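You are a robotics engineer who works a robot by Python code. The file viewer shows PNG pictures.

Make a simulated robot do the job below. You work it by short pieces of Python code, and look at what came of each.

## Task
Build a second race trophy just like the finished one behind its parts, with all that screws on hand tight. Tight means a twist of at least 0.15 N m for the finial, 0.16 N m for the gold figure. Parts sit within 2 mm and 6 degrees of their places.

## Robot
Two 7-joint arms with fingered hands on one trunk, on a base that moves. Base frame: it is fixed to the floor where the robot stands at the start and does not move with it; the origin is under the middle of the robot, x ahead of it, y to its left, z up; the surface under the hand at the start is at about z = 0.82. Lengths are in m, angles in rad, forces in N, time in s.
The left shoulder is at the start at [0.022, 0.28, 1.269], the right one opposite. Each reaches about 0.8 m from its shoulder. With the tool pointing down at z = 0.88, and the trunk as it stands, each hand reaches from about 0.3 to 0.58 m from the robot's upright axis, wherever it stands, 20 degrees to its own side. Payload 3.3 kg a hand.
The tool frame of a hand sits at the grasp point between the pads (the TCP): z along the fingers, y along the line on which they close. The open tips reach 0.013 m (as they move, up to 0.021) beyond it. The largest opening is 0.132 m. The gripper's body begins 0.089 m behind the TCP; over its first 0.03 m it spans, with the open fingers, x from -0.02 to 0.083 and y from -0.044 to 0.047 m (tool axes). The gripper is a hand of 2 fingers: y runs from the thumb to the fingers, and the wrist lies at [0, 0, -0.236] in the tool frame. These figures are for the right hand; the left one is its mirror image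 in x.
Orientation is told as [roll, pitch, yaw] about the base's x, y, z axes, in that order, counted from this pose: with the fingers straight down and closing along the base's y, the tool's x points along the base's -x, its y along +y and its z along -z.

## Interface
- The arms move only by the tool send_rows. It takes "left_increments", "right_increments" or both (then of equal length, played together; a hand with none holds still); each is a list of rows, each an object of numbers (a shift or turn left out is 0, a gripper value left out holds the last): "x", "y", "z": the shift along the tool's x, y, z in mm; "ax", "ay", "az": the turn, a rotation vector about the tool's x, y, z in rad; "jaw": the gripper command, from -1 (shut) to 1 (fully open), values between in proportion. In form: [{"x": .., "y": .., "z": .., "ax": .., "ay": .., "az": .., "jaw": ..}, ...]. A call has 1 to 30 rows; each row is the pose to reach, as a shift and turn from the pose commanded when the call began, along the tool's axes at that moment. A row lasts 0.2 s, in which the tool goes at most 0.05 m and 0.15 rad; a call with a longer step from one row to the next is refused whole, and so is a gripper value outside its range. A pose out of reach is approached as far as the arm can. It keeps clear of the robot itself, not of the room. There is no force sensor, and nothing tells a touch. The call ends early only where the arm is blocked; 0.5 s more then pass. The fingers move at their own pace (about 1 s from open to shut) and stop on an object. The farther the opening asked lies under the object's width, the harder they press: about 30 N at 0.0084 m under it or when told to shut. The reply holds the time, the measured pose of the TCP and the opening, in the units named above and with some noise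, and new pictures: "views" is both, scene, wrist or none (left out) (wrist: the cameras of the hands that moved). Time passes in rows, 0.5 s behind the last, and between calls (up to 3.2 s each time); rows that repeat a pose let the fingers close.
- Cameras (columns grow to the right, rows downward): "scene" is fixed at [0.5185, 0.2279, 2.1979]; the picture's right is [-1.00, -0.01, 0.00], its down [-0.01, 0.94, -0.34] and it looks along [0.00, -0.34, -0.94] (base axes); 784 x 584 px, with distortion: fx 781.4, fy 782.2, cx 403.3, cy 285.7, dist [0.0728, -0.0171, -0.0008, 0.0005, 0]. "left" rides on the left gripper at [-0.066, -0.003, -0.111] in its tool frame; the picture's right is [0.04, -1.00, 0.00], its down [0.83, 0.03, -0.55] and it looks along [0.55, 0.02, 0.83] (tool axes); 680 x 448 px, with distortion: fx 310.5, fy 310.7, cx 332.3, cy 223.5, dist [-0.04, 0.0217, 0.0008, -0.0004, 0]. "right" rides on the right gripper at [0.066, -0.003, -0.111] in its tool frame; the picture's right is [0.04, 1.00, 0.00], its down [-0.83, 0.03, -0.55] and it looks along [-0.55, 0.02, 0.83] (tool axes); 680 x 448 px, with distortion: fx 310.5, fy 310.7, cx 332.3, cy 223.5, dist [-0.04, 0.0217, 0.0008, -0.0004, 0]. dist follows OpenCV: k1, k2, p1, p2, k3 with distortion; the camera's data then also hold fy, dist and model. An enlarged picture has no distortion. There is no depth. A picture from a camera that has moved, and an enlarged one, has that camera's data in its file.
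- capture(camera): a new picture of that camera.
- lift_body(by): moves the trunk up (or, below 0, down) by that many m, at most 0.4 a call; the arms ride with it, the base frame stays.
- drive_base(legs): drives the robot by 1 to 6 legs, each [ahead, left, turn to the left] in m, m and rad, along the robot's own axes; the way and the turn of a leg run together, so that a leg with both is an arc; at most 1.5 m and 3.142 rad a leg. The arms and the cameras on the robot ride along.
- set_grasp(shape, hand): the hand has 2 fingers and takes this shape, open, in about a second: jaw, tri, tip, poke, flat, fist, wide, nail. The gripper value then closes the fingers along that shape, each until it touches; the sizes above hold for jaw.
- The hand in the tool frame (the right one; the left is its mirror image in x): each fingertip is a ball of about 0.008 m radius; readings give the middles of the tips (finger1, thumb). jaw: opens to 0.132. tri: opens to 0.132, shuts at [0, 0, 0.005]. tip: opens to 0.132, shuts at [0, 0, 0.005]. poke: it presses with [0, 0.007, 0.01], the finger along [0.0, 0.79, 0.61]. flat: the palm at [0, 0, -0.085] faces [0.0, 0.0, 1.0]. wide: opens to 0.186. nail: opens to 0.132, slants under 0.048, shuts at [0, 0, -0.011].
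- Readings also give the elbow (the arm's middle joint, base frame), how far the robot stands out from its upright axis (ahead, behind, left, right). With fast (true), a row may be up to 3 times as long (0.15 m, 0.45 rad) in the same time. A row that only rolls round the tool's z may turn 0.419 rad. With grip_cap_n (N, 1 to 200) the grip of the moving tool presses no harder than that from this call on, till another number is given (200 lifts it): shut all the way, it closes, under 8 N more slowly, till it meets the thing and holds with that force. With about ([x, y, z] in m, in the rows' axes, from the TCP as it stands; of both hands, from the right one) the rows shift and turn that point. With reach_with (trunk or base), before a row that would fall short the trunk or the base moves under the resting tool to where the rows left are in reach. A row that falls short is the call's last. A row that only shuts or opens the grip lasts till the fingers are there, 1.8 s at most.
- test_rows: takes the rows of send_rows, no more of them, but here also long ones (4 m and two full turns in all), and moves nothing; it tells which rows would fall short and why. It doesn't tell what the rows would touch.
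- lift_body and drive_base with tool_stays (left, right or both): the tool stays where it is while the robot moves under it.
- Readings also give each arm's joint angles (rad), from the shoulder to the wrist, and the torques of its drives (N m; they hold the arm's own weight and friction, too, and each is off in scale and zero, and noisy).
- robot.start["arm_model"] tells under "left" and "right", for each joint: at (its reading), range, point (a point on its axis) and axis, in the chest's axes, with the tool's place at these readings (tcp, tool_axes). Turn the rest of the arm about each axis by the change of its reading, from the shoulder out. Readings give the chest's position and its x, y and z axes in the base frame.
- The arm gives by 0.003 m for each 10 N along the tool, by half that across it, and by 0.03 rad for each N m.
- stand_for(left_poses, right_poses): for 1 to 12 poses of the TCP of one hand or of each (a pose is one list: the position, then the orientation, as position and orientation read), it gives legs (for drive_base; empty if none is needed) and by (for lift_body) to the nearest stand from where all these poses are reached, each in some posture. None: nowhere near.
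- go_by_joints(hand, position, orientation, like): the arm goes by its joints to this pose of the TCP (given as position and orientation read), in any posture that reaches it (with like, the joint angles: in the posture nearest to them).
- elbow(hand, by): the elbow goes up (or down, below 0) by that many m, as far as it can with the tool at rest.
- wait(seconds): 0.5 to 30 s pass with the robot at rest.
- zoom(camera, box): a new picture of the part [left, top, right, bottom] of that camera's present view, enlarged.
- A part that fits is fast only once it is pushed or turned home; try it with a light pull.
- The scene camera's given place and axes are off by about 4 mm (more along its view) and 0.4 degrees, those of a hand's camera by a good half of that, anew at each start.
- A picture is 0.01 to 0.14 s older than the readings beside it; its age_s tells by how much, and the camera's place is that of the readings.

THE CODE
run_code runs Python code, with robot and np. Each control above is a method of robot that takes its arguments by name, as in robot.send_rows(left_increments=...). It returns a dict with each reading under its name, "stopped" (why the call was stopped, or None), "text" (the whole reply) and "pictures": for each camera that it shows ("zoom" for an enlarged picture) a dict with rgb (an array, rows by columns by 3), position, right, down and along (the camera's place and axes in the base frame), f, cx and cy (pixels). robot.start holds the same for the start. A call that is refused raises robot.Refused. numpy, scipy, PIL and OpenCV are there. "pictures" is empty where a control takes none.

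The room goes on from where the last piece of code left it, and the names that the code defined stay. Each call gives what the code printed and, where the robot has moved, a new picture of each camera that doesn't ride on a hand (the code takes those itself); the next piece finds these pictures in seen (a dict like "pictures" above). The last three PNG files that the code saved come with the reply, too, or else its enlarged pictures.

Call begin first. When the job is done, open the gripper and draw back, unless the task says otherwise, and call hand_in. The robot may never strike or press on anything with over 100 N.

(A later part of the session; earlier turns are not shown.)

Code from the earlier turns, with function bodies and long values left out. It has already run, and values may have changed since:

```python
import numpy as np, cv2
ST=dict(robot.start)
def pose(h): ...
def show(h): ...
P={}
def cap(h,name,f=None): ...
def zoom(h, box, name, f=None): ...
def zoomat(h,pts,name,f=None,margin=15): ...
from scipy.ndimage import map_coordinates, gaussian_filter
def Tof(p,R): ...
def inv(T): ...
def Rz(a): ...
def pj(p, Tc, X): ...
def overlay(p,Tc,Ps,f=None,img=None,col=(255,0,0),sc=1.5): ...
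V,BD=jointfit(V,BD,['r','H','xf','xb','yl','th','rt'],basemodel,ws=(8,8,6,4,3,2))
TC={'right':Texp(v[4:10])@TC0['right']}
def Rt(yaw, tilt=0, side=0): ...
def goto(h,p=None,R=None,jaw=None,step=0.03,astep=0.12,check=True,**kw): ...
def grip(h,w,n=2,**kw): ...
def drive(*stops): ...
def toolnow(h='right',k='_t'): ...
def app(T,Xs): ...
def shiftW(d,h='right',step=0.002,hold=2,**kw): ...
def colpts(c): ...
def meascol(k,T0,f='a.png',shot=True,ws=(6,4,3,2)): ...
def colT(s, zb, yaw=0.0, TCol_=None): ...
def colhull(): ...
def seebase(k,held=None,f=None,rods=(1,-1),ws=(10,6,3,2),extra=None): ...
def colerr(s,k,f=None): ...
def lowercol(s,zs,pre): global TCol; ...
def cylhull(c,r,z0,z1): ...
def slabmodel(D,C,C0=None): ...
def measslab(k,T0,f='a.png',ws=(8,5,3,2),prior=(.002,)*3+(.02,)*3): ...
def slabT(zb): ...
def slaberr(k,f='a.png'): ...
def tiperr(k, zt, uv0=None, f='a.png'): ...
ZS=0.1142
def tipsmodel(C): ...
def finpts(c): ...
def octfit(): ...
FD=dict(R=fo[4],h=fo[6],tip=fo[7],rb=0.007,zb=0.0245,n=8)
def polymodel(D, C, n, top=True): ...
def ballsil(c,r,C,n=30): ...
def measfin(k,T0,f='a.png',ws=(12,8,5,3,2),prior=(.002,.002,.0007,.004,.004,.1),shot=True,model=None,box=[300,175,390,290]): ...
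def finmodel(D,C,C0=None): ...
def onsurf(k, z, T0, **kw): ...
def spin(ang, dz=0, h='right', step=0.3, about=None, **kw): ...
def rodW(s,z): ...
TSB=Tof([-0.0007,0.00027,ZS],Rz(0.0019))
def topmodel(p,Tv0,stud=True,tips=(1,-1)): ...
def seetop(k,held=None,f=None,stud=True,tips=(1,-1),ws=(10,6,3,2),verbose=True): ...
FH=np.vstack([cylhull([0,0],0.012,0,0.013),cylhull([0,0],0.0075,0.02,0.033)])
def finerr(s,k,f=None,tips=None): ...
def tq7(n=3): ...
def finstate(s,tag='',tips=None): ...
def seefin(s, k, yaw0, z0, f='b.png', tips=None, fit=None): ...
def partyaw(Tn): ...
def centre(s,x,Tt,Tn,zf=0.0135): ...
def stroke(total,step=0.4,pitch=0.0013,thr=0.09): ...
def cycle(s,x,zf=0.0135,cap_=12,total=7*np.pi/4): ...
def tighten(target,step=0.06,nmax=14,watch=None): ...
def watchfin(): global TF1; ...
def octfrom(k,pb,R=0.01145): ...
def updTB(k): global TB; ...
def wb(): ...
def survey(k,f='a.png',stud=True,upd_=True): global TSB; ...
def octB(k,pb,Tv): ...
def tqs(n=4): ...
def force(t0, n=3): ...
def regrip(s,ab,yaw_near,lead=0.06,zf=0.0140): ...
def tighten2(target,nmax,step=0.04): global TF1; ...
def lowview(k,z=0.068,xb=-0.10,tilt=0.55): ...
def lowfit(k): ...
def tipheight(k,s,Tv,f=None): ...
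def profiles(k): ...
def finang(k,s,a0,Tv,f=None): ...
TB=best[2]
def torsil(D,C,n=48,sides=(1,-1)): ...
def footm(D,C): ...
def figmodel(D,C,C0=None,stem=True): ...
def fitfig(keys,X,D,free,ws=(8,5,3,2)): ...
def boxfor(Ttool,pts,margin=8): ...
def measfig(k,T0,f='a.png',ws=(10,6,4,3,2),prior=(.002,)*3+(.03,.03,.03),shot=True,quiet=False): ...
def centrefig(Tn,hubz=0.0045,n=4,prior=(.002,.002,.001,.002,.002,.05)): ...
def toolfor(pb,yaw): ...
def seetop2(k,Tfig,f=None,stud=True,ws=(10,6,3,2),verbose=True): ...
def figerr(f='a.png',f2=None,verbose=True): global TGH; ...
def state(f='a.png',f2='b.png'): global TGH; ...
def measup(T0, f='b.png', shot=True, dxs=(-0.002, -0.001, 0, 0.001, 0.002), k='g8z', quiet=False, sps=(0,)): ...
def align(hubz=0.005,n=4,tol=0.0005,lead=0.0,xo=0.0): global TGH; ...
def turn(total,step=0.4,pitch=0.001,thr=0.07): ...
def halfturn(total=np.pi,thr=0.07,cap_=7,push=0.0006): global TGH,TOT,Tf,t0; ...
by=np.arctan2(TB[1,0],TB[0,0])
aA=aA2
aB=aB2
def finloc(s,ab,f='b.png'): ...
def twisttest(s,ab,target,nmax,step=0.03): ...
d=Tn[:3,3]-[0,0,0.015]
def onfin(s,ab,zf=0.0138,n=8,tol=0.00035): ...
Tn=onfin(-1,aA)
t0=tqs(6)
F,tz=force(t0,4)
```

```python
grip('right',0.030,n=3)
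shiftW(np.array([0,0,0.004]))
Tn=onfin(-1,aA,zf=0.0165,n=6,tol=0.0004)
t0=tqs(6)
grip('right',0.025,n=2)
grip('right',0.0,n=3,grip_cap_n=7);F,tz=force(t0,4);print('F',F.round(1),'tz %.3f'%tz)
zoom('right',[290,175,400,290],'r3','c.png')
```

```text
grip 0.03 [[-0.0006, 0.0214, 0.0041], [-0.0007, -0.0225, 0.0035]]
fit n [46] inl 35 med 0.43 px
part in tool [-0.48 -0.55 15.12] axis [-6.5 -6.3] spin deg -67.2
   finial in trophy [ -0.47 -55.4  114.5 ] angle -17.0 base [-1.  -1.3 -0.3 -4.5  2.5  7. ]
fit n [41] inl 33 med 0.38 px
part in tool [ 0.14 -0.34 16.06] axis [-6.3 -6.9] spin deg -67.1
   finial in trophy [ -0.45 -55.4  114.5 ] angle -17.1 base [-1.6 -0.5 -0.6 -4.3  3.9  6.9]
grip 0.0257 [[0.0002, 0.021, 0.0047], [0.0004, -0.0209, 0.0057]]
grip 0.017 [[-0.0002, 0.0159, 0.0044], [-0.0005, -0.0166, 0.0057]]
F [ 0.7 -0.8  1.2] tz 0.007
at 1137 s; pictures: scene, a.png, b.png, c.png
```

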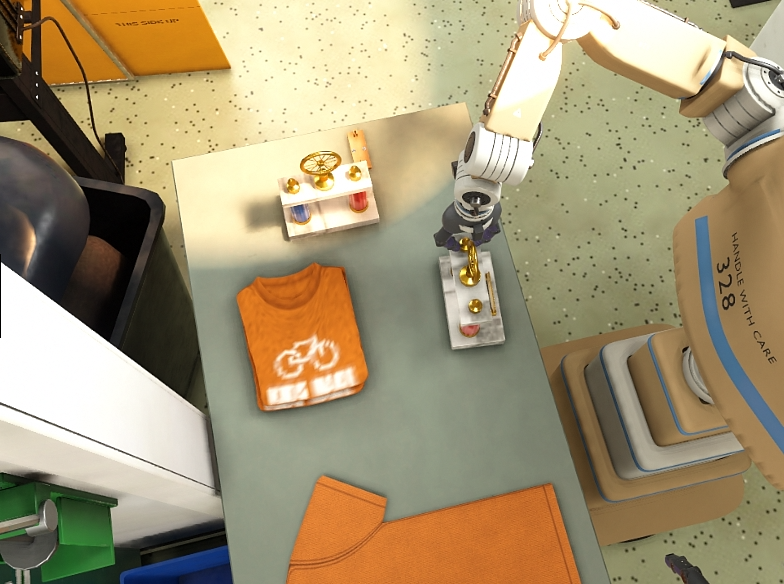

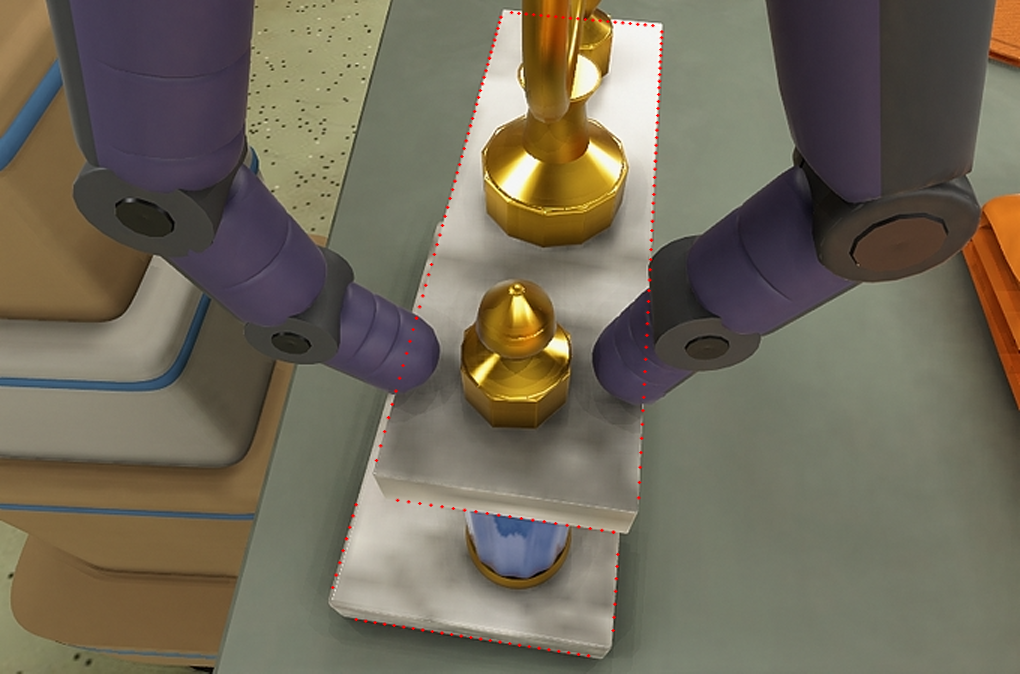

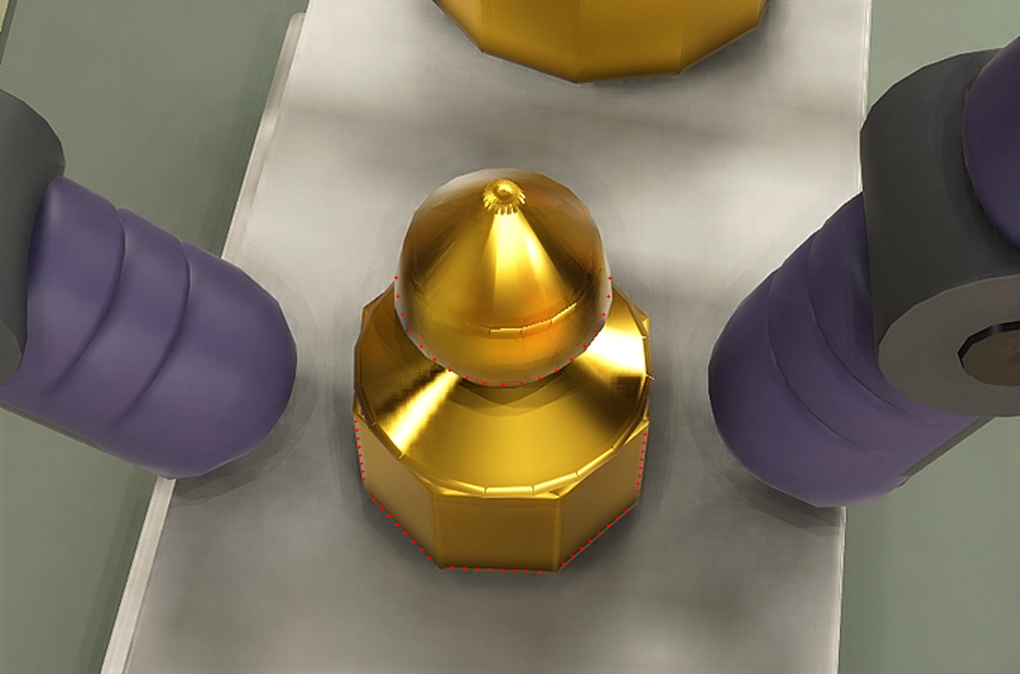

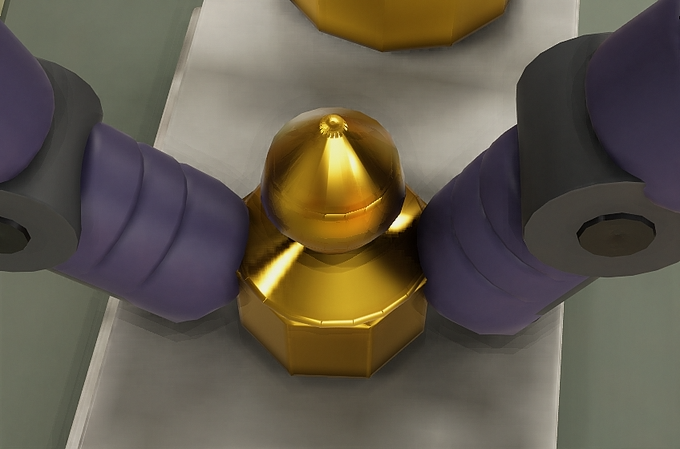

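```python
grip('right',0.0,n=3,grip_cap_n=22);F,tz=force(t0,4);print('F',F.round(1),'tz %.3f'%tz)
def twisttest(s,ab,target,nmax,step=0.03):
    for i in range(nmax):
        spin(step,0,step=0.015);F,tz=force(t0,4)
        Tn,Tb_=finloc(s,ab);ab=np.arctan2(Tb_[1,0],Tb_[0,0])
        print('>>',i,'F',F.round(1),'twist %.3f'%tz,'hand yaw',ST['right_orientation'][2],'w',ST['right_gripper_width'],'q7',ST['right_joint angles'][6])
        if tz>target or np.hypot(*Tn[:2,3])>0.002 or ST['right_gripper_width']<0.0125: break
    return ab
ab=twisttest(-1,np.radians(-17.5),0.25,7) if ST['right_gripper_width']>0.0125 else aA
```

```text
grip 0.0161 [[-0.0004, 0.0151, 0.0056], [-0.0007, -0.0154, 0.0042]]
F [ 0.7 -1.5  3.5] tz 0.007
fit n [28] inl 25 med 0.44 px
part in tool [-0.36 -0.14 15.39] axis [-7.1 -2.4] spin deg -67.2
   finial in trophy [ -0.17 -55.3  114.5 ] angle -18.7 base [-1.  -1.2 -0.7 -7.   1.7  6.2]
>> 0 F [ 1.3 -1.6  3.7] twist 0.050 hand yaw 1.776 w 0.0161 q7 -0.36
fit n [28] inl 24 med 0.32 px
part in tool [-0.14 -0.13 15.37] axis [-5.4 -3.4] spin deg -70.1
   finial in trophy [ -0.07 -55.28 114.5 ] angle -17.1 base [-0.8 -0.8 -0.6 -5.3  1.4  6.5]
>> 1 F [1.3 0.1 3.8] twist 0.072 hand yaw 1.753 w 0.0161 q7 -0.333
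fit n [28] inl 25 med 0.26 px
part in tool [-0.12  0.23 15.62] axis [-3.6 -3.1] spin deg -71.9
   finial in trophy [ -0.35 -55.37 114.5 ] angle -17.2 base [-0.9 -1.3  0.  -2.4  1.4  6.6]
>> 2 F [1.5 0.5 5.3] twist 0.087 hand yaw 1.72 w 0.016 q7 -0.3
fit n [28] inl 25 med 0.19 px
part in tool [-0.26  0.32 15.43] axis [-3.1 -7.5] spin deg -73.4
   finial in trophy [ -0.36 -55.41 114.5 ] angle -17.4 base [-1.3 -0.5 -0.5 -4.   2.8  5.4]
>> 3 F [ 1.6 -0.2  4.2] twist 0.109 hand yaw 1.688 w 0.016 q7 -0.269
fit n [31] inl 25 med 0.24 px
part in tool [-0.23  0.29 15.52] axis [-2.5 -4.4] spin deg -74.7
   finial in trophy [ -0.38 -55.39 114.5 ] angle -17.4 base [-0.6 -1.4 -0.2 -4.9  2.7  4.3]
>> 4 F [1.3 0.1 3.8] twist 0.135 hand yaw 1.664 w 0.016 q7 -0.25
fit n [25] inl 21 med 0.15 px
part in tool [-0.07  0.26 15.52] axis [-7.7 -2.7] spin deg -76.2
   finial in trophy [ -0.36 -55.4  114.5 ] angle -17.9 base [-1.1 -1.  -0.  -4.1  1.1  6.2]
>> 5 F [1.4 0.7 3.2] twist 0.177 hand yaw 1.633 w 0.016 q7 -0.22
fit n [26] inl 22 med 0.42 px
part in tool [-0.1   0.29 15.63] axis [-6.4 -0.1] spin deg -78.3
   finial in trophy [ -0.4  -55.43 114.5 ] angle -17.1 base [-1.3 -0.7 -0.  -3.5  3.2  4. ]
>> 6 F [1.2 0.6 3.6] twist 0.204 hand yaw 1.607 w 0.016 q7 -0.199
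at 1155 s; pictures: scene, a.png, b.png
```

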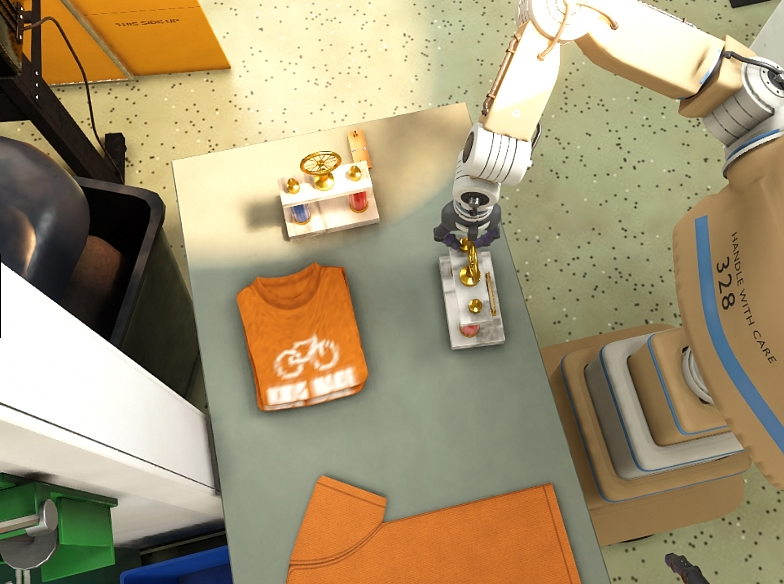

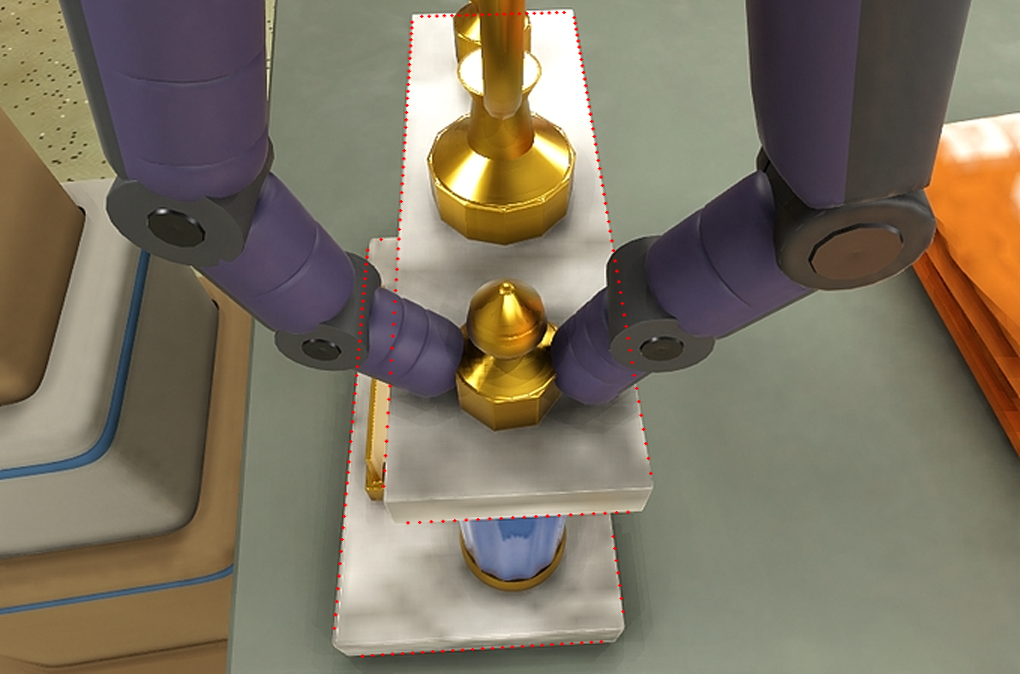

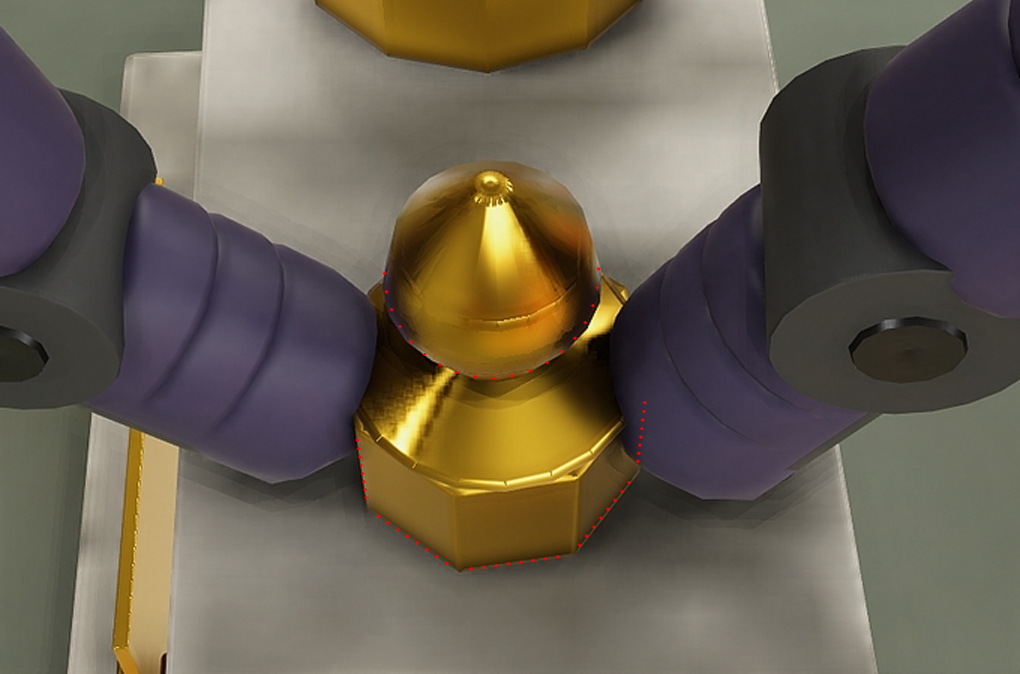

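```python
shiftW(np.array([0,0,-0.0007]))
ab=twisttest(-1,ab,0.26,4)
```

```text
fit n [24] inl 21 med 0.29 px
part in tool [-0.15  0.4  15.76] axis [-5.8 -6.2] spin deg -79.2
   finial in trophy [ -0.46 -55.38 114.5 ] angle -17.1 base [-1.1 -1.4 -1.  -3.6  0.3 -9.3]
>> 0 F [1.2 0.5 3.1] twist 0.232 hand yaw 1.576 w 0.016 q7 -0.161
fit n [28] inl 23 med 0.31 px
part in tool [-0.05  0.35 15.95] axis [-4.6 -2.3] spin deg -81.3
   finial in trophy [ -0.45 -55.36 114.5 ] angle -16.7 base [-0.3 -1.6 -1.  -4.3  0.1 -8.6]
>> 1 F [1.3 0.5 3.5] twist 0.262 hand yaw 1.549 w 0.0168 q7 -0.134
at 1161 s; pictures: scene, a.png, b.png
```

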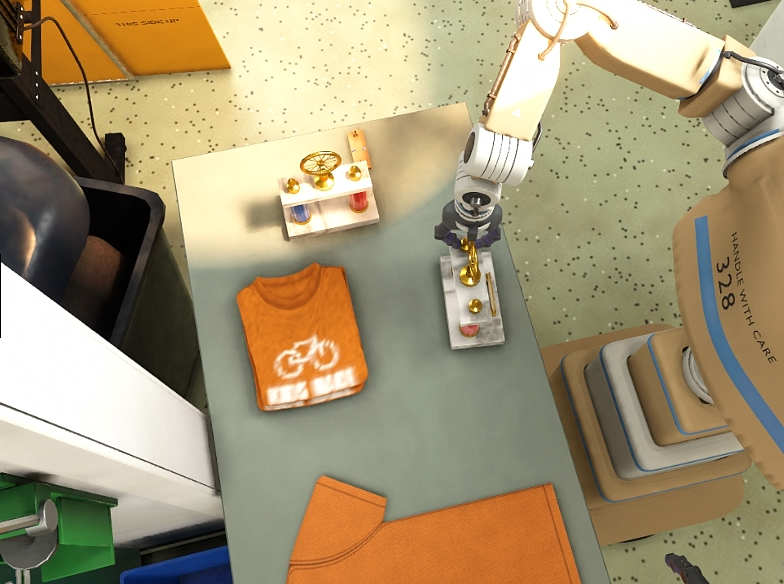

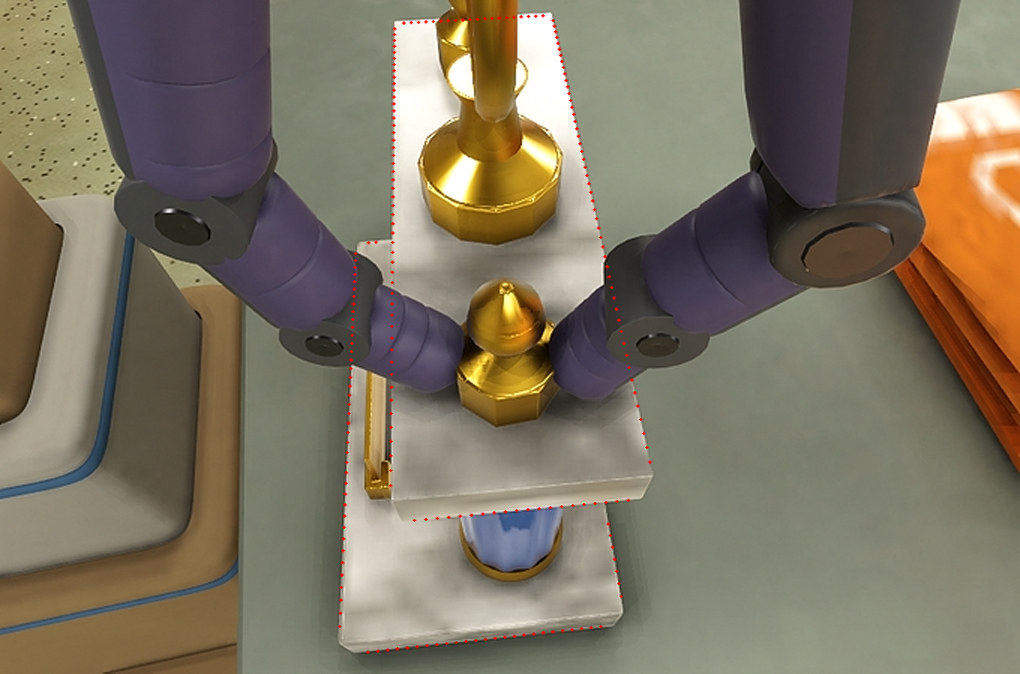

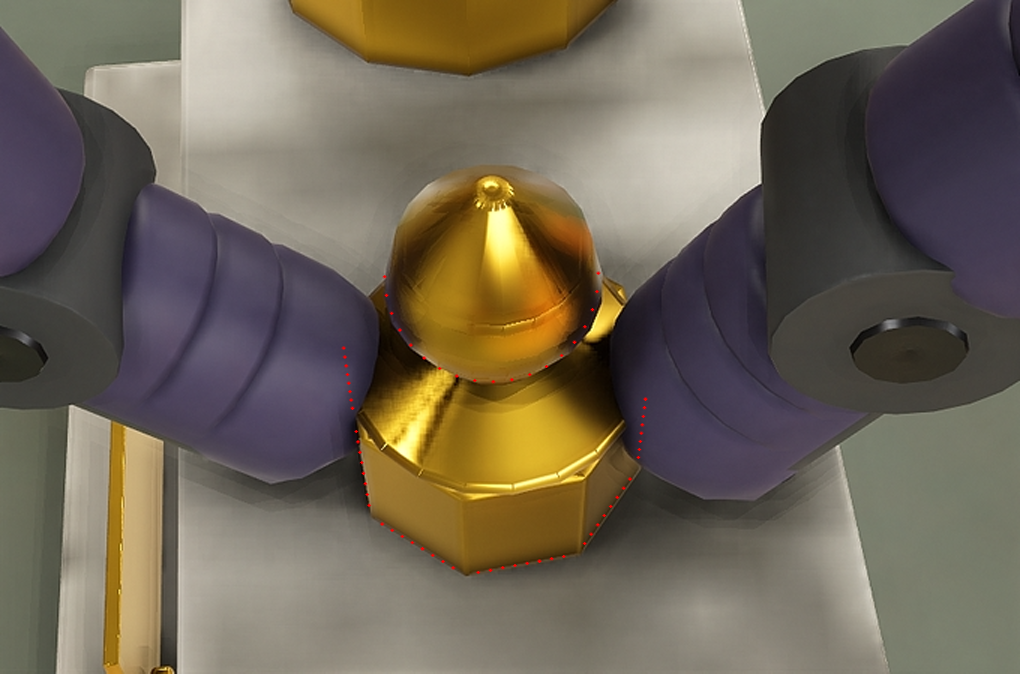

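```python
grip('right',0.036,n=3)
p,R=pose('right')
goto('right',p+[0,0,0.03],R,step=0.008);goto('right',p+[0,0,0.155],R,step=0.02)
goto('right',app(TB,[-0.06,0,0.27])[0],Rt(by,0.1),step=0.015)
grip('right',0.12)
goto('right',app(TB,[-0.06,0,0.26])[0],Rt(by,0.1),step=0.015)
survey('f2z','a.png',stud=False);by=np.arctan2(TB[1,0],TB[0,0])
aB=finang('f3z',1,aB,V['f2z'],None);aA=finang('f4z',-1,aA,V['f2z'],None)
TGH=measfig('f5z',inv(toolnow())@TB@TSB@Tof([0,0,0],Rz(-np.pi/2)),'b.png',prior=(.002,.002,.001,.003,.003,.05));Tf=inv(TSB)@V['f2z']@inv(TC['right'])@TGH;print((Tf[:3,3]*1000).round(2),np.degrees(np.arctan2(Tf[1,0],Tf[0,0])))
show('right');show('left')
```

```text
grip 0.0361 [[0.0004, 0.0254, 0.0055], [-0.0004, -0.026, 0.0046]]
grip 0.1194 [[-0.0009, 0.0684, 0.0048], [0.0002, -0.069, 0.0044]]
fit n [130] inl 111 med 0.14 px
base [ -0.1  -0.5   0.1  -1.5   1.3 -15. ]
fit n [90] inl 90 med 0.09 px
slab [  0.92   0.19 114.2    0.01   0.01   2.41]
TB [ 0.4082 -0.2266  0.8429] 0.11134529322573829
finial 1 [  0.11  54.87 114.5 ] angle -13.0 score 28
finial -1 [ -0.09 -55.2  114.5 ] angle -16.3 score 41
fit n [127] inl 103 med 0.31 px
foot in tool [-44.54   1.03 149.22] hub [-51.11   0.89  80.01] axis [-94.5  -1.9] spin deg -89.4
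[-0.31  0.01  0.33] -90.09422291227831
right t 1171.1 p [0.3504, -0.2349, 1.1021] o [0.001, -0.098, 0.123] w 0.1194 q [2.334, 0.539, -1.953, 2.159, -1.25, 0.443, 1.689] tq [8.18, -0.81, 3.48, -2.52, 0.05, -0.18, -0.01]
left t 1171.1 p [0.1648, 0.2916, 1.1461] o [-0.004, 0.004, 0.23] w 0.1319 q [2.744, 0.843, -2.26, 2.251, -1.342, 0.705, -1.913] tq [6.57, -6.32, 5.26, -1.22, 0.01, -0.01, 0.1]
at 1171 s; pictures: scene, a.png, b.png
```

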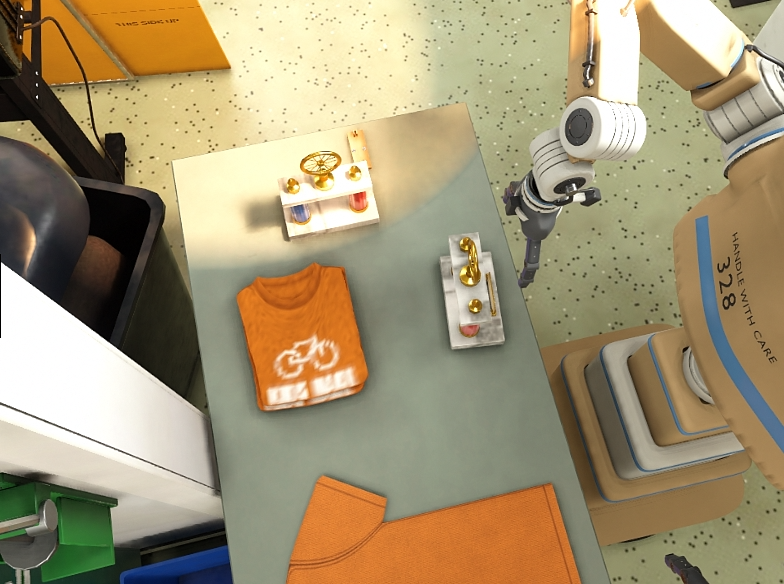

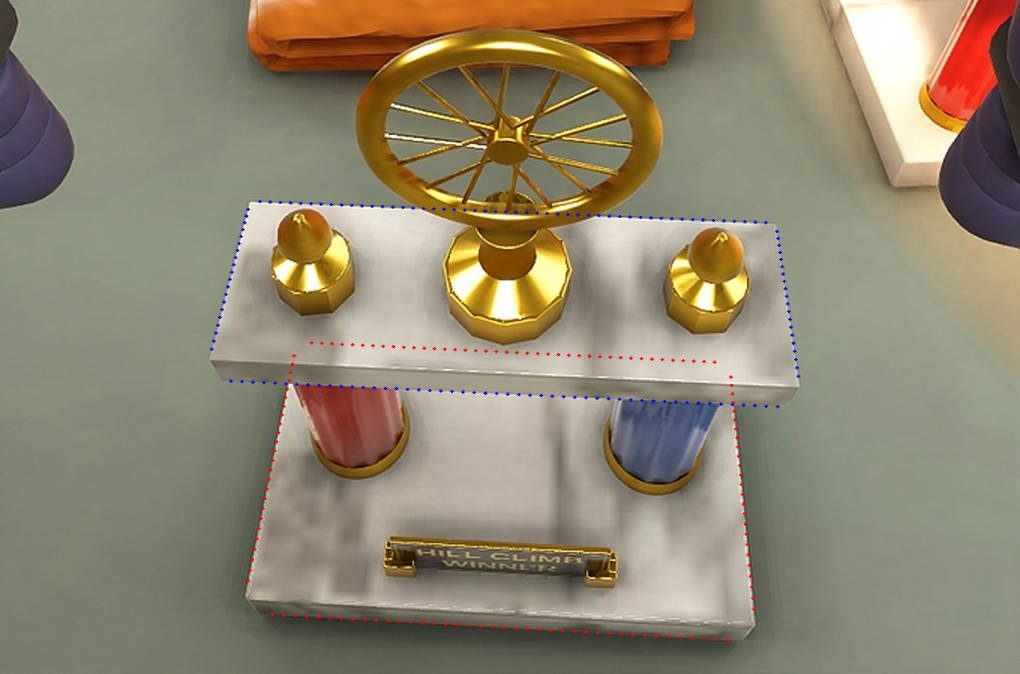

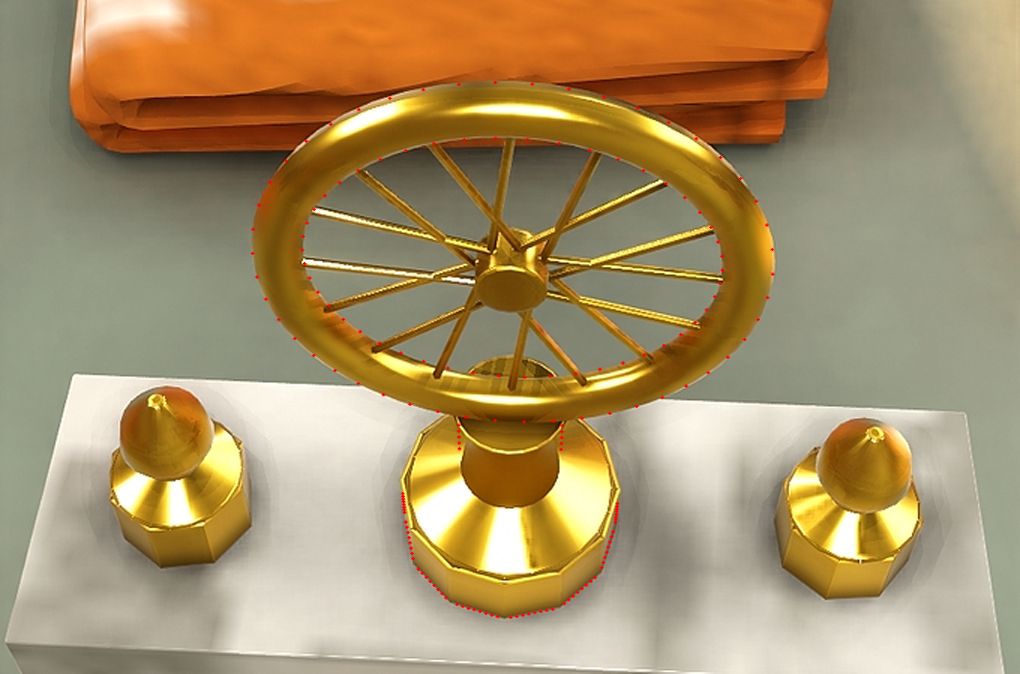

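```python
def finang2(k,s,Tv,f=None,shot=True,rng_=np.arange(-30,0,1.0)):
    # exhaustive search on edge strength, foot outline only
    if shot: zoomat('right',app(TB,FH+[0,s*.055,ZS]),k,margin=10)
    p=P[k];G=gaussian_filter(p['rgb'].astype(np.float32),(0.8,0.8,0));out=[]
    for a_ in np.radians(rng_):
        best=(0,)
        for dx in np.arange(-.0008,.00081,.0001):
            for dy in np.arange(-.0006,.00061,.0001):
                Tc=inv(Tof([dx,s*.055+dy,ZS+0.0003],Rz(a_)))@Tv
                if best==(0,): Ps,Ts=polymodel(FD,Tc[:3,3],8,False)
                uv=pj(p,Tc,Ps);t=pj(p,Tc,Ps+Ts*1e-4)-uv;t/=np.linalg.norm(t,axis=1)[:,None];n=np.c_[-t[:,1],t[:,0]]*1.5
                g=np.stack([map_coordinates(G[...,c],(uv+n).T[::-1],order=1)-map_coordinates(G[...,c],(uv-n).T[::-1],order=1) for c in range(3)],1)
                sc=np.sqrt(np.linalg.norm(g,axis=1)).mean()
                if sc>best[0]: best=(sc,dx,dy,Tc)
        out.append((best[0],np.degrees(a_),best[1],best[2],best[3]))
    o=max(out,key=lambda x:x[0]);print('finial',s,'angle %.1f'%o[1],'score %.2f'%o[0],'off',round(o[2]*1e3,1),round(o[3]*1e3,1),[round(x[0],1) for x in out][::2])
    if f: overlay(p,o[4],polymodel(FD,o[4][:3,3],8,False)[0],f)
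    return np.radians(o[1])
finang2('f3z',1,V['f2z'],'a.png',shot=False);finang2('f4z',-1,V['f2z'],'b.png',shot=False)
```

```text
finial 1 angle -12.0 score 6.54 off 0.0 -0.1 [np.float32(5.2), np.float32(5.5), np.float32(5.5), np.float32(5.6), np.float32(5.7), np.float32(5.8), np.float32(5.9), np.float32(6.3), np.float32(6.5), np.float32(6.5), np.float32(6.4), np.float32(6.0), np.float32(6.1), np.float32(6.1), np.float32(5.3)]
finial -1 angle -16.0 score 7.09 off -0.1 -0.2 [np.float32(5.6), np.float32(5.8), np.float32(6.0), np.float32(6.3), np.float32(6.3), np.float32(6.6), np.float32(7.0), np.float32(7.1), np.float32(6.9), np.float32(6.6), np.float32(6.1), np.float32(6.3), np.float32(6.3), np.float32(6.7), np.float32(6.6)]
at 1171 s; pictures: a.png, b.png
```

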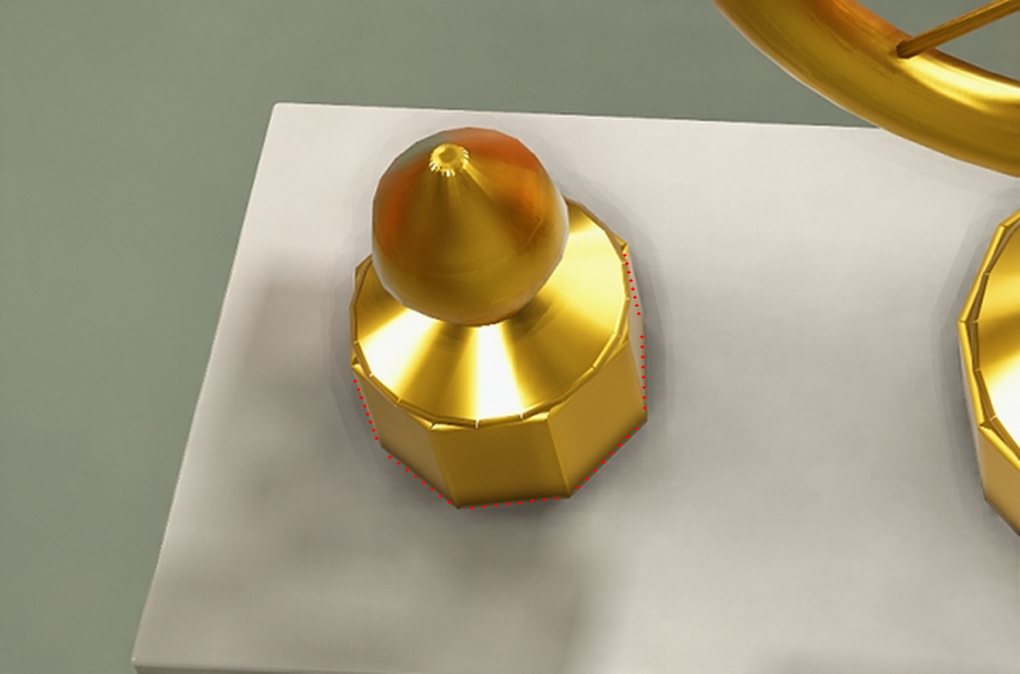

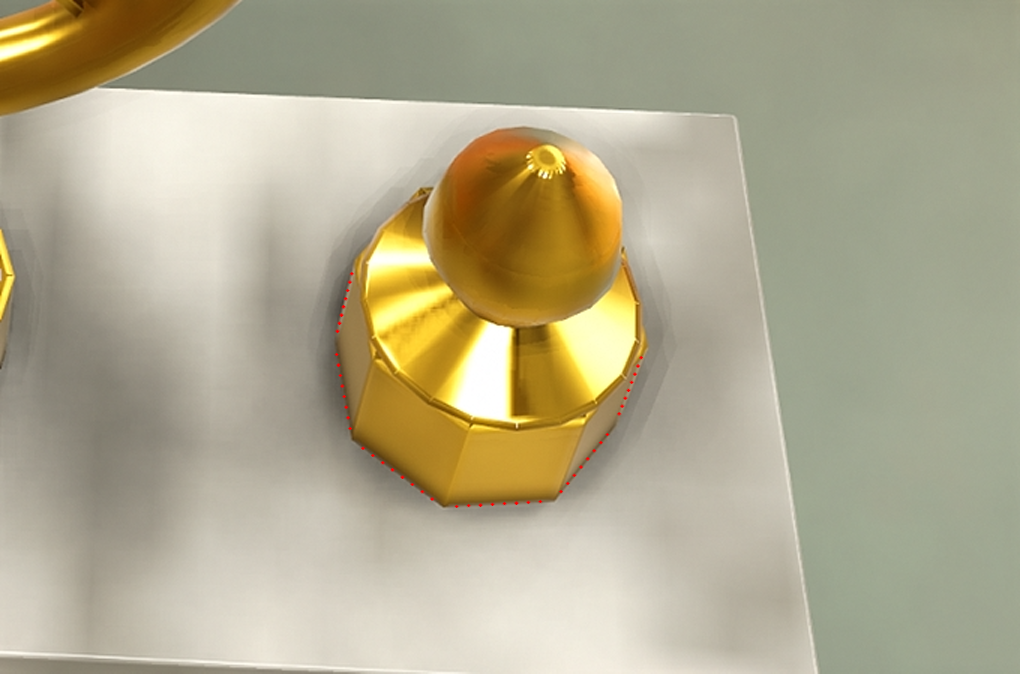

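```python
aB=np.radians(-12.7);aA=np.radians(-16.2)
p,R=pose('right');goto('right',p+[0,0,0.03],R)
drive((-0.04,0.06,0.0))
show('right')
by=np.arctan2(TB[1,0],TB[0,0]);gyB=by-np.pi/2+aB+np.pi/8
goto('right',rodW(1,ZS+0.17),Rt(by-0.3),step=0.02)
goto('right',rodW(1,ZS+0.17),Rt(gyB))
grip('right',0.036)
cap('right','r1','a.png');show('right')
Tt=seetop('n9z',None,'b.png',stud=False,tips=())
```

```text
robot -0.0528 0.0528 -0.003 uw [-0.0394  0.0634] chest [-0.0464, 0.0499, 1.2675] out [0.373, 0.307, 0.557, 0.467]
right t 1174.4 p [0.2862, -0.1705, 1.1337] o [-0.002, -0.1, -0.11] w 0.1194 q [2.457, 0.515, -2.005, 2.121, -1.213, 0.553, 1.663] tq [7.33, -1.91, 3.02, -3.49, -0.04, 0.0, -0.08]
grip 0.0363 [[0.0, 0.025, 0.0054], [0.0004, -0.0262, 0.0028]]
right t 1181.5 p [0.4031, -0.1704, 1.1266] o [-0.002, 0.001, -1.291] w 0.0363 q [2.251, 0.222, -2.199, 1.312, -1.319, 0.74, 2.262] tq [10.47, 0.64, 2.89, -3.37, 0.02, 0.04, -0.04]
fit n [163] inl 158 med 0.15 px
   base shift [-0.1 -0.3 -1.2 15.8  0.1  0.4]
at 1181 s; pictures: scene, a.png, b.png
```

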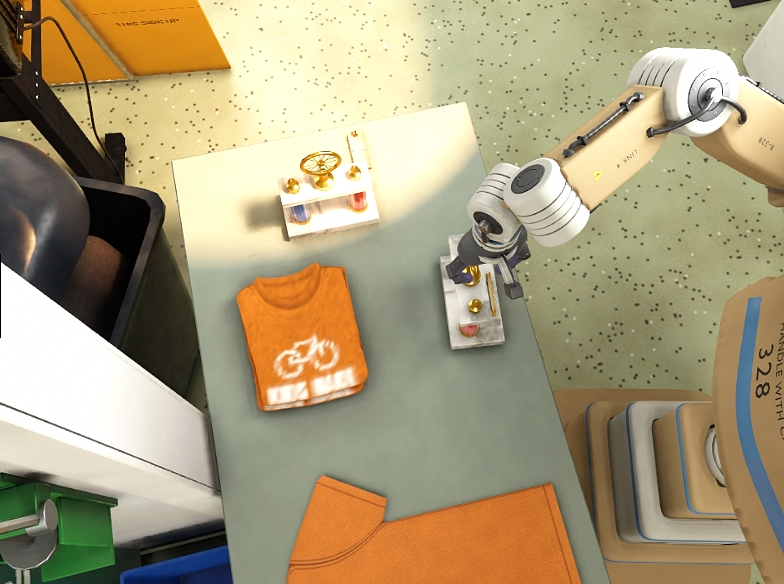

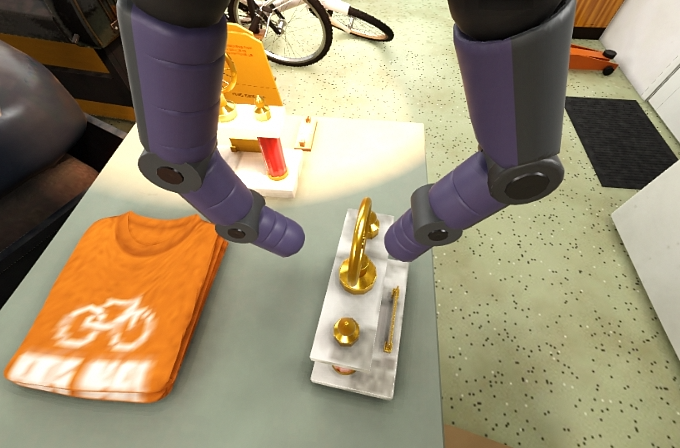

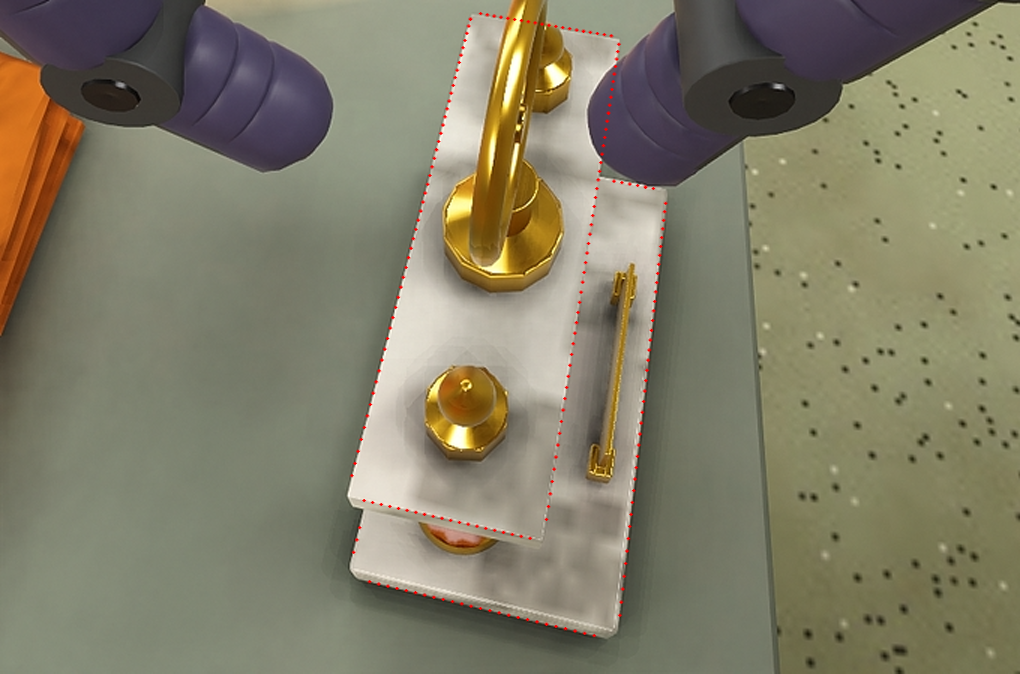

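```python
goto('right',rodW(1,ZS+0.05),Rt(gyB),step=0.012)
Tt=seetop('n9z',None,None,stud=False,tips=());updTB('n9z')
goto('right',rodW(1,ZS+0.0205),Rt(gyB),step=0.006)
Tn=onfin(1,aB,zf=0.0166,n=7,tol=0.0004)
t0=tqs(6);show('right')
if Tn[2,3]>0.0158 and np.hypot(*Tn[:2,3])<0.0007:
    grip('right',0.025,n=2)
    grip('right',0.0,n=3,grip_cap_n=7);F,tz=force(t0,4);print('F',F.round(1),'tz %.3f'%tz)
zoom('right',[290,175,400,290],'r3','c.png')
```

```text
fit n [142] inl 140 med 0.08 px
   base shift [-0.9 -1.2 -1.1 -2.6  1.  -0.1]
TB [ 0.4075 -0.2277  0.8429] 0.11128890118306563
fit n [40] inl 32 med 0.20 px
part in tool [-0.25 -1.14 21.81] axis [-1.4  0.9] spin deg 113.6
   finial in trophy [  0.25  54.52 114.5 ] angle -13.4 base [-0.4  1.1 -1.1 -0.7 -0.4  2.5]
fit n [39] inl 28 med 0.29 px
part in tool [ 0.23 -0.88 18.84] axis [-1.4  0.6] spin deg 113.6
   finial in trophy [  0.26  54.51 114.5 ] angle -13.4 base [ 0.2 -0.6  0.4 -1.   0.7  2.1]
fit n [42] inl 35 med 0.49 px
part in tool [ 0.35 -0.17 16.7 ] axis [-1.3  1.3] spin deg 114.9
   finial in trophy [  0.33  54.55 114.5 ] angle -14.7 base [-0.3 -0.2 -0.8 -1.5  0.2  2.3]
right t 1190.3 p [0.4014, -0.1735, 0.9738] o [-0.001, -0.002, -1.279] w 0.0361 q [1.927, 0.3, -2.189, 1.442, -1.103, 0.386, 2.409] tq [11.16, -0.22, 3.43, -2.35, 0.05, 0.05, -0.02]
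grip 0.0233 [[0.0002, 0.0175, 0.0042], [0.0001, -0.0174, 0.0036]]
grip 0.0193 [[-0.0006, 0.0167, 0.0053], [0.0001, -0.0174, 0.0036]]
F [-0.9  0.  -0.1] tz 0.007
at 1194 s; pictures: scene, a.png, b.png, c.png
```

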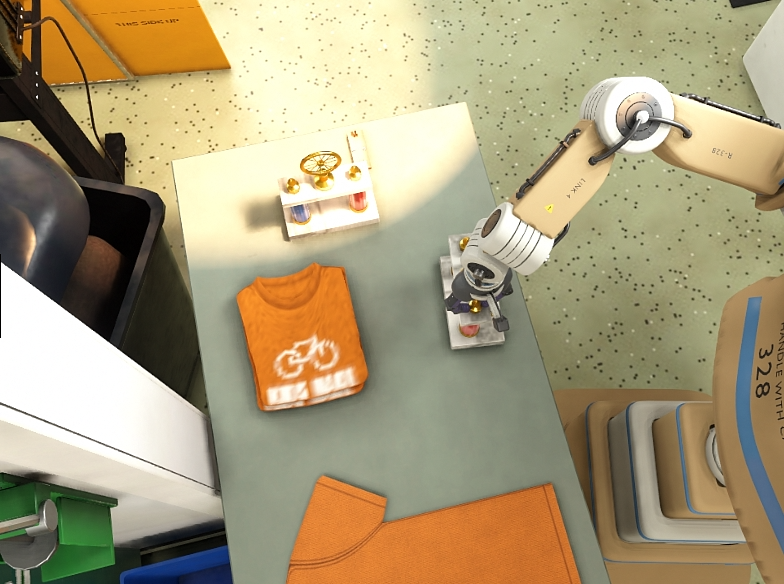

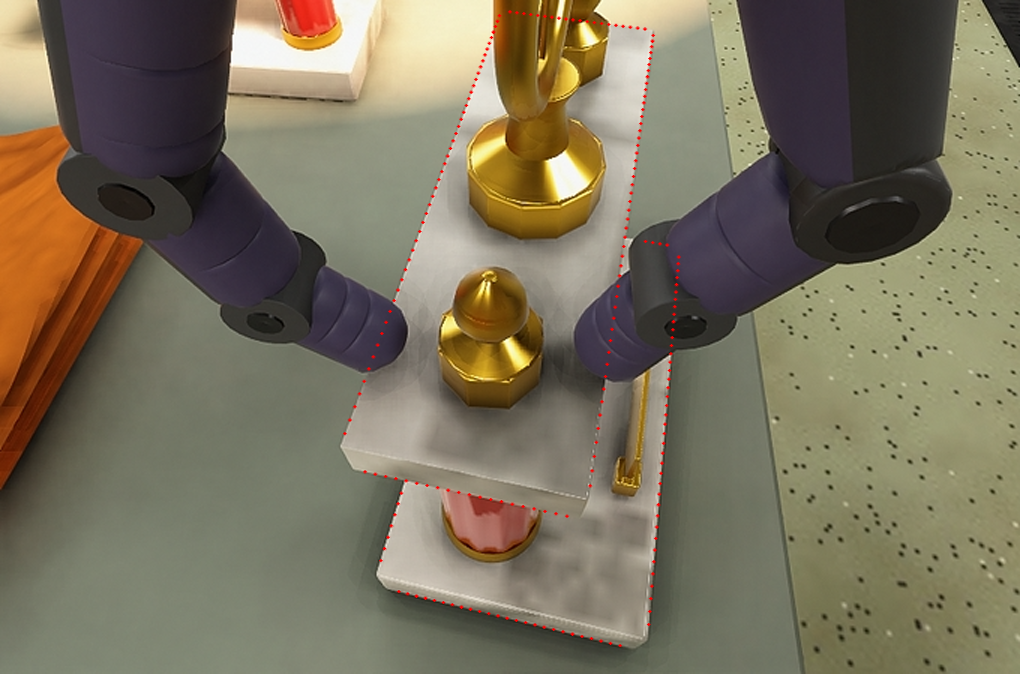

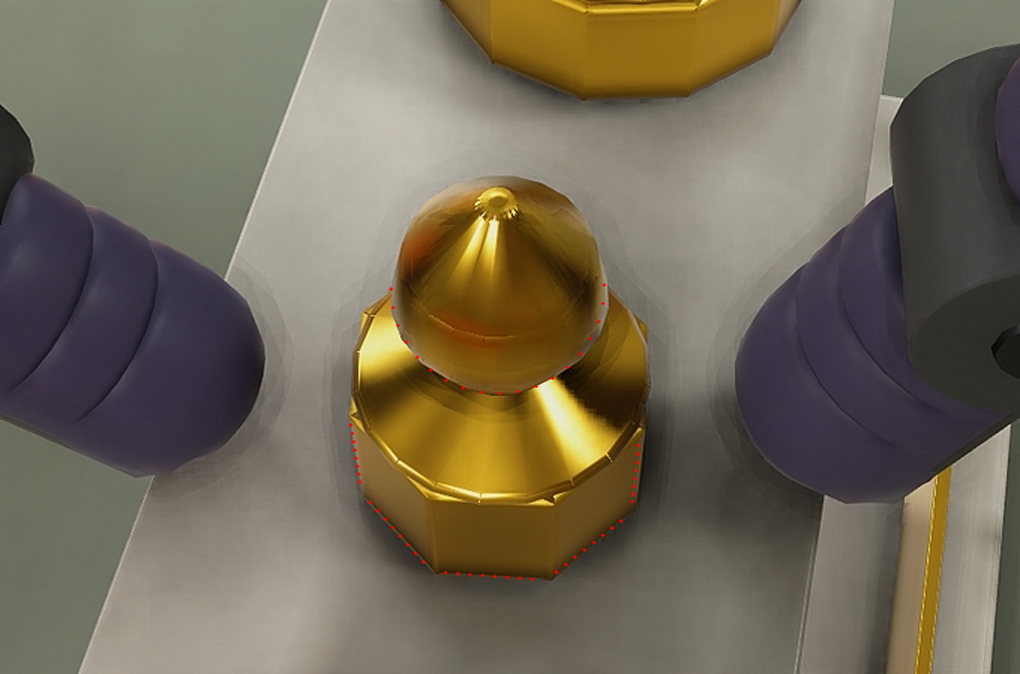

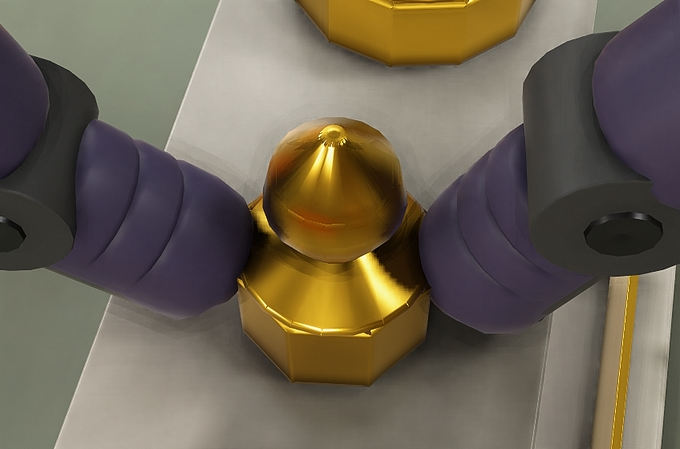

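```python
grip('right',0.0,n=3,grip_cap_n=22);F,tz=force(t0,4);print('F',F.round(1),'tz %.3f'%tz)
ab=twisttest(1,np.radians(-13.4),0.24,10) if ST['right_gripper_width']>0.0135 else aB
```

```text
grip 0.0198 [[0.0, 0.0151, 0.0042], [0.0001, -0.0158, 0.0033]]
F [ 0.3 -0.1  1.5] tz 0.007
fit n [33] inl 30 med 0.32 px
part in tool [ 0.48 -0.3  15.76] axis [ 6.2 -0.1] spin deg 110.9
   finial in trophy [  0.37  54.59 114.5 ] angle -12.3 base [ 0.5 -0.1 -0.7 -1.4 -1.   1.6]
>> 0 F [ 1.6 -0.2  1.6] twist 0.040 hand yaw -1.308 w 0.0193 q7 2.428
fit n [38] inl 32 med 0.46 px
part in tool [ 0.68 -0.36 15.78] axis [ 5.8 -1.3] spin deg 111.6
   finial in trophy [  0.32  54.53 114.5 ] angle -14.6 base [-0.1 -0.1 -0.  -1.6 -0.8  0.5]
>> 1 F [ 1.8 -0.6  1.5] twist 0.058 hand yaw -1.335 w 0.0192 q7 2.45
fit n [31] inl 23 med 0.45 px
part in tool [ 0.8  -0.7  15.76] axis [3.6 1.3] spin deg 109.9
   finial in trophy [  0.31  54.56 114.5 ] angle -14.8 base [ 0.7  0.4  0.  -2.2 -1.9  0.9]
>> 2 F [1.9 0.4 1.9] twist 0.090 hand yaw -1.37 w 0.0188 q7 2.484
fit n [30] inl 28 med 0.28 px
part in tool [ 0.88 -0.48 15.79] axis [ 3.1 -1.5] spin deg 108.2
   finial in trophy [  0.32  54.49 114.5 ] angle -14.6 base [-0.3 -0.1 -1.3 -0.9 -0.2  1.3]
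>> 3 F [ 0.9 -0.9  2.1] twist 0.110 hand yaw -1.396 w 0.0189 q7 2.508
fit n [33] inl 28 med 0.35 px
part in tool [ 0.79 -0.7  15.73] axis [0.8 0.1] spin deg 106.4
   finial in trophy [  0.31  54.51 114.5 ] angle -14.5 base [-0.5 -0.2 -0.4 -2.   0.1  0.8]
>> 4 F [ 2.3 -1.1  1.1] twist 0.117 hand yaw -1.426 w 0.0189 q7 2.534
fit n [33] inl 31 med 0.24 px
part in tool [ 0.59 -0.51 15.9 ] axis [-0.5 -1.9] spin deg 105.2
   finial in trophy [  0.28  54.49 114.5 ] angle -14.6 base [ 0.2 -0.5 -0.2 -2.   0.3 -3.6]
>> 5 F [ 2.  -1.1  3. ] twist 0.130 hand yaw -1.451 w 0.0192 q7 2.555
fit n [36] inl 30 med 0.35 px
part in tool [ 0.36  0.03 16.57] axis [-0.9 -1.5] spin deg 103.5
   finial in trophy [  0.26  54.49 114.5 ] angle -14.7 base [ 1.2  0.5  0.3 -1.3 -0.2 -7.8]
>> 6 F [-1.7 -0.7  5.4] twist 0.136 hand yaw -1.488 w 0.0191 q7 2.594
fit n [33] inl 29 med 0.26 px
part in tool [ 0.25  0.06 16.57] axis [-1.2 -0.4] spin deg 102.2
   finial in trophy [  0.22  54.49 114.5 ] angle -14.8 base [ 1.2 -0.1  0.3 -2.2 -0.5 -9.9]
>> 7 F [-2.5 -0.7  4.7] twist 0.178 hand yaw -1.516 w 0.0187 q7 2.618
fit n [40] inl 32 med 0.25 px
part in tool [ 0.2   0.03 16.6 ] axis [1.7 1.3] spin deg 101.2
   finial in trophy [  0.2  54.5 114.5] angle -15.4 base [  1.1  -0.3   0.   -1.7  -0.4 -10. ]
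>> 8 F [-2.6 -0.8  4.8] twist 0.198 hand yaw -1.543 w 0.0187 q7 2.642
fit n [39] inl 32 med 0.23 px
part in tool [ 0.23 -0.02 16.65] axis [-0.1  3.1] spin deg 100.9
   finial in trophy [  0.18  54.45 114.5 ] angle -16.9 base [  1.   -0.2  -0.1  -2.2  -0.2 -11.9]
>> 9 F [-2.3 -0.7  4.8] twist 0.213 hand yaw -1.576 w 0.0183 q7 2.674
at 1218 s; pictures: scene, a.png, b.png
```

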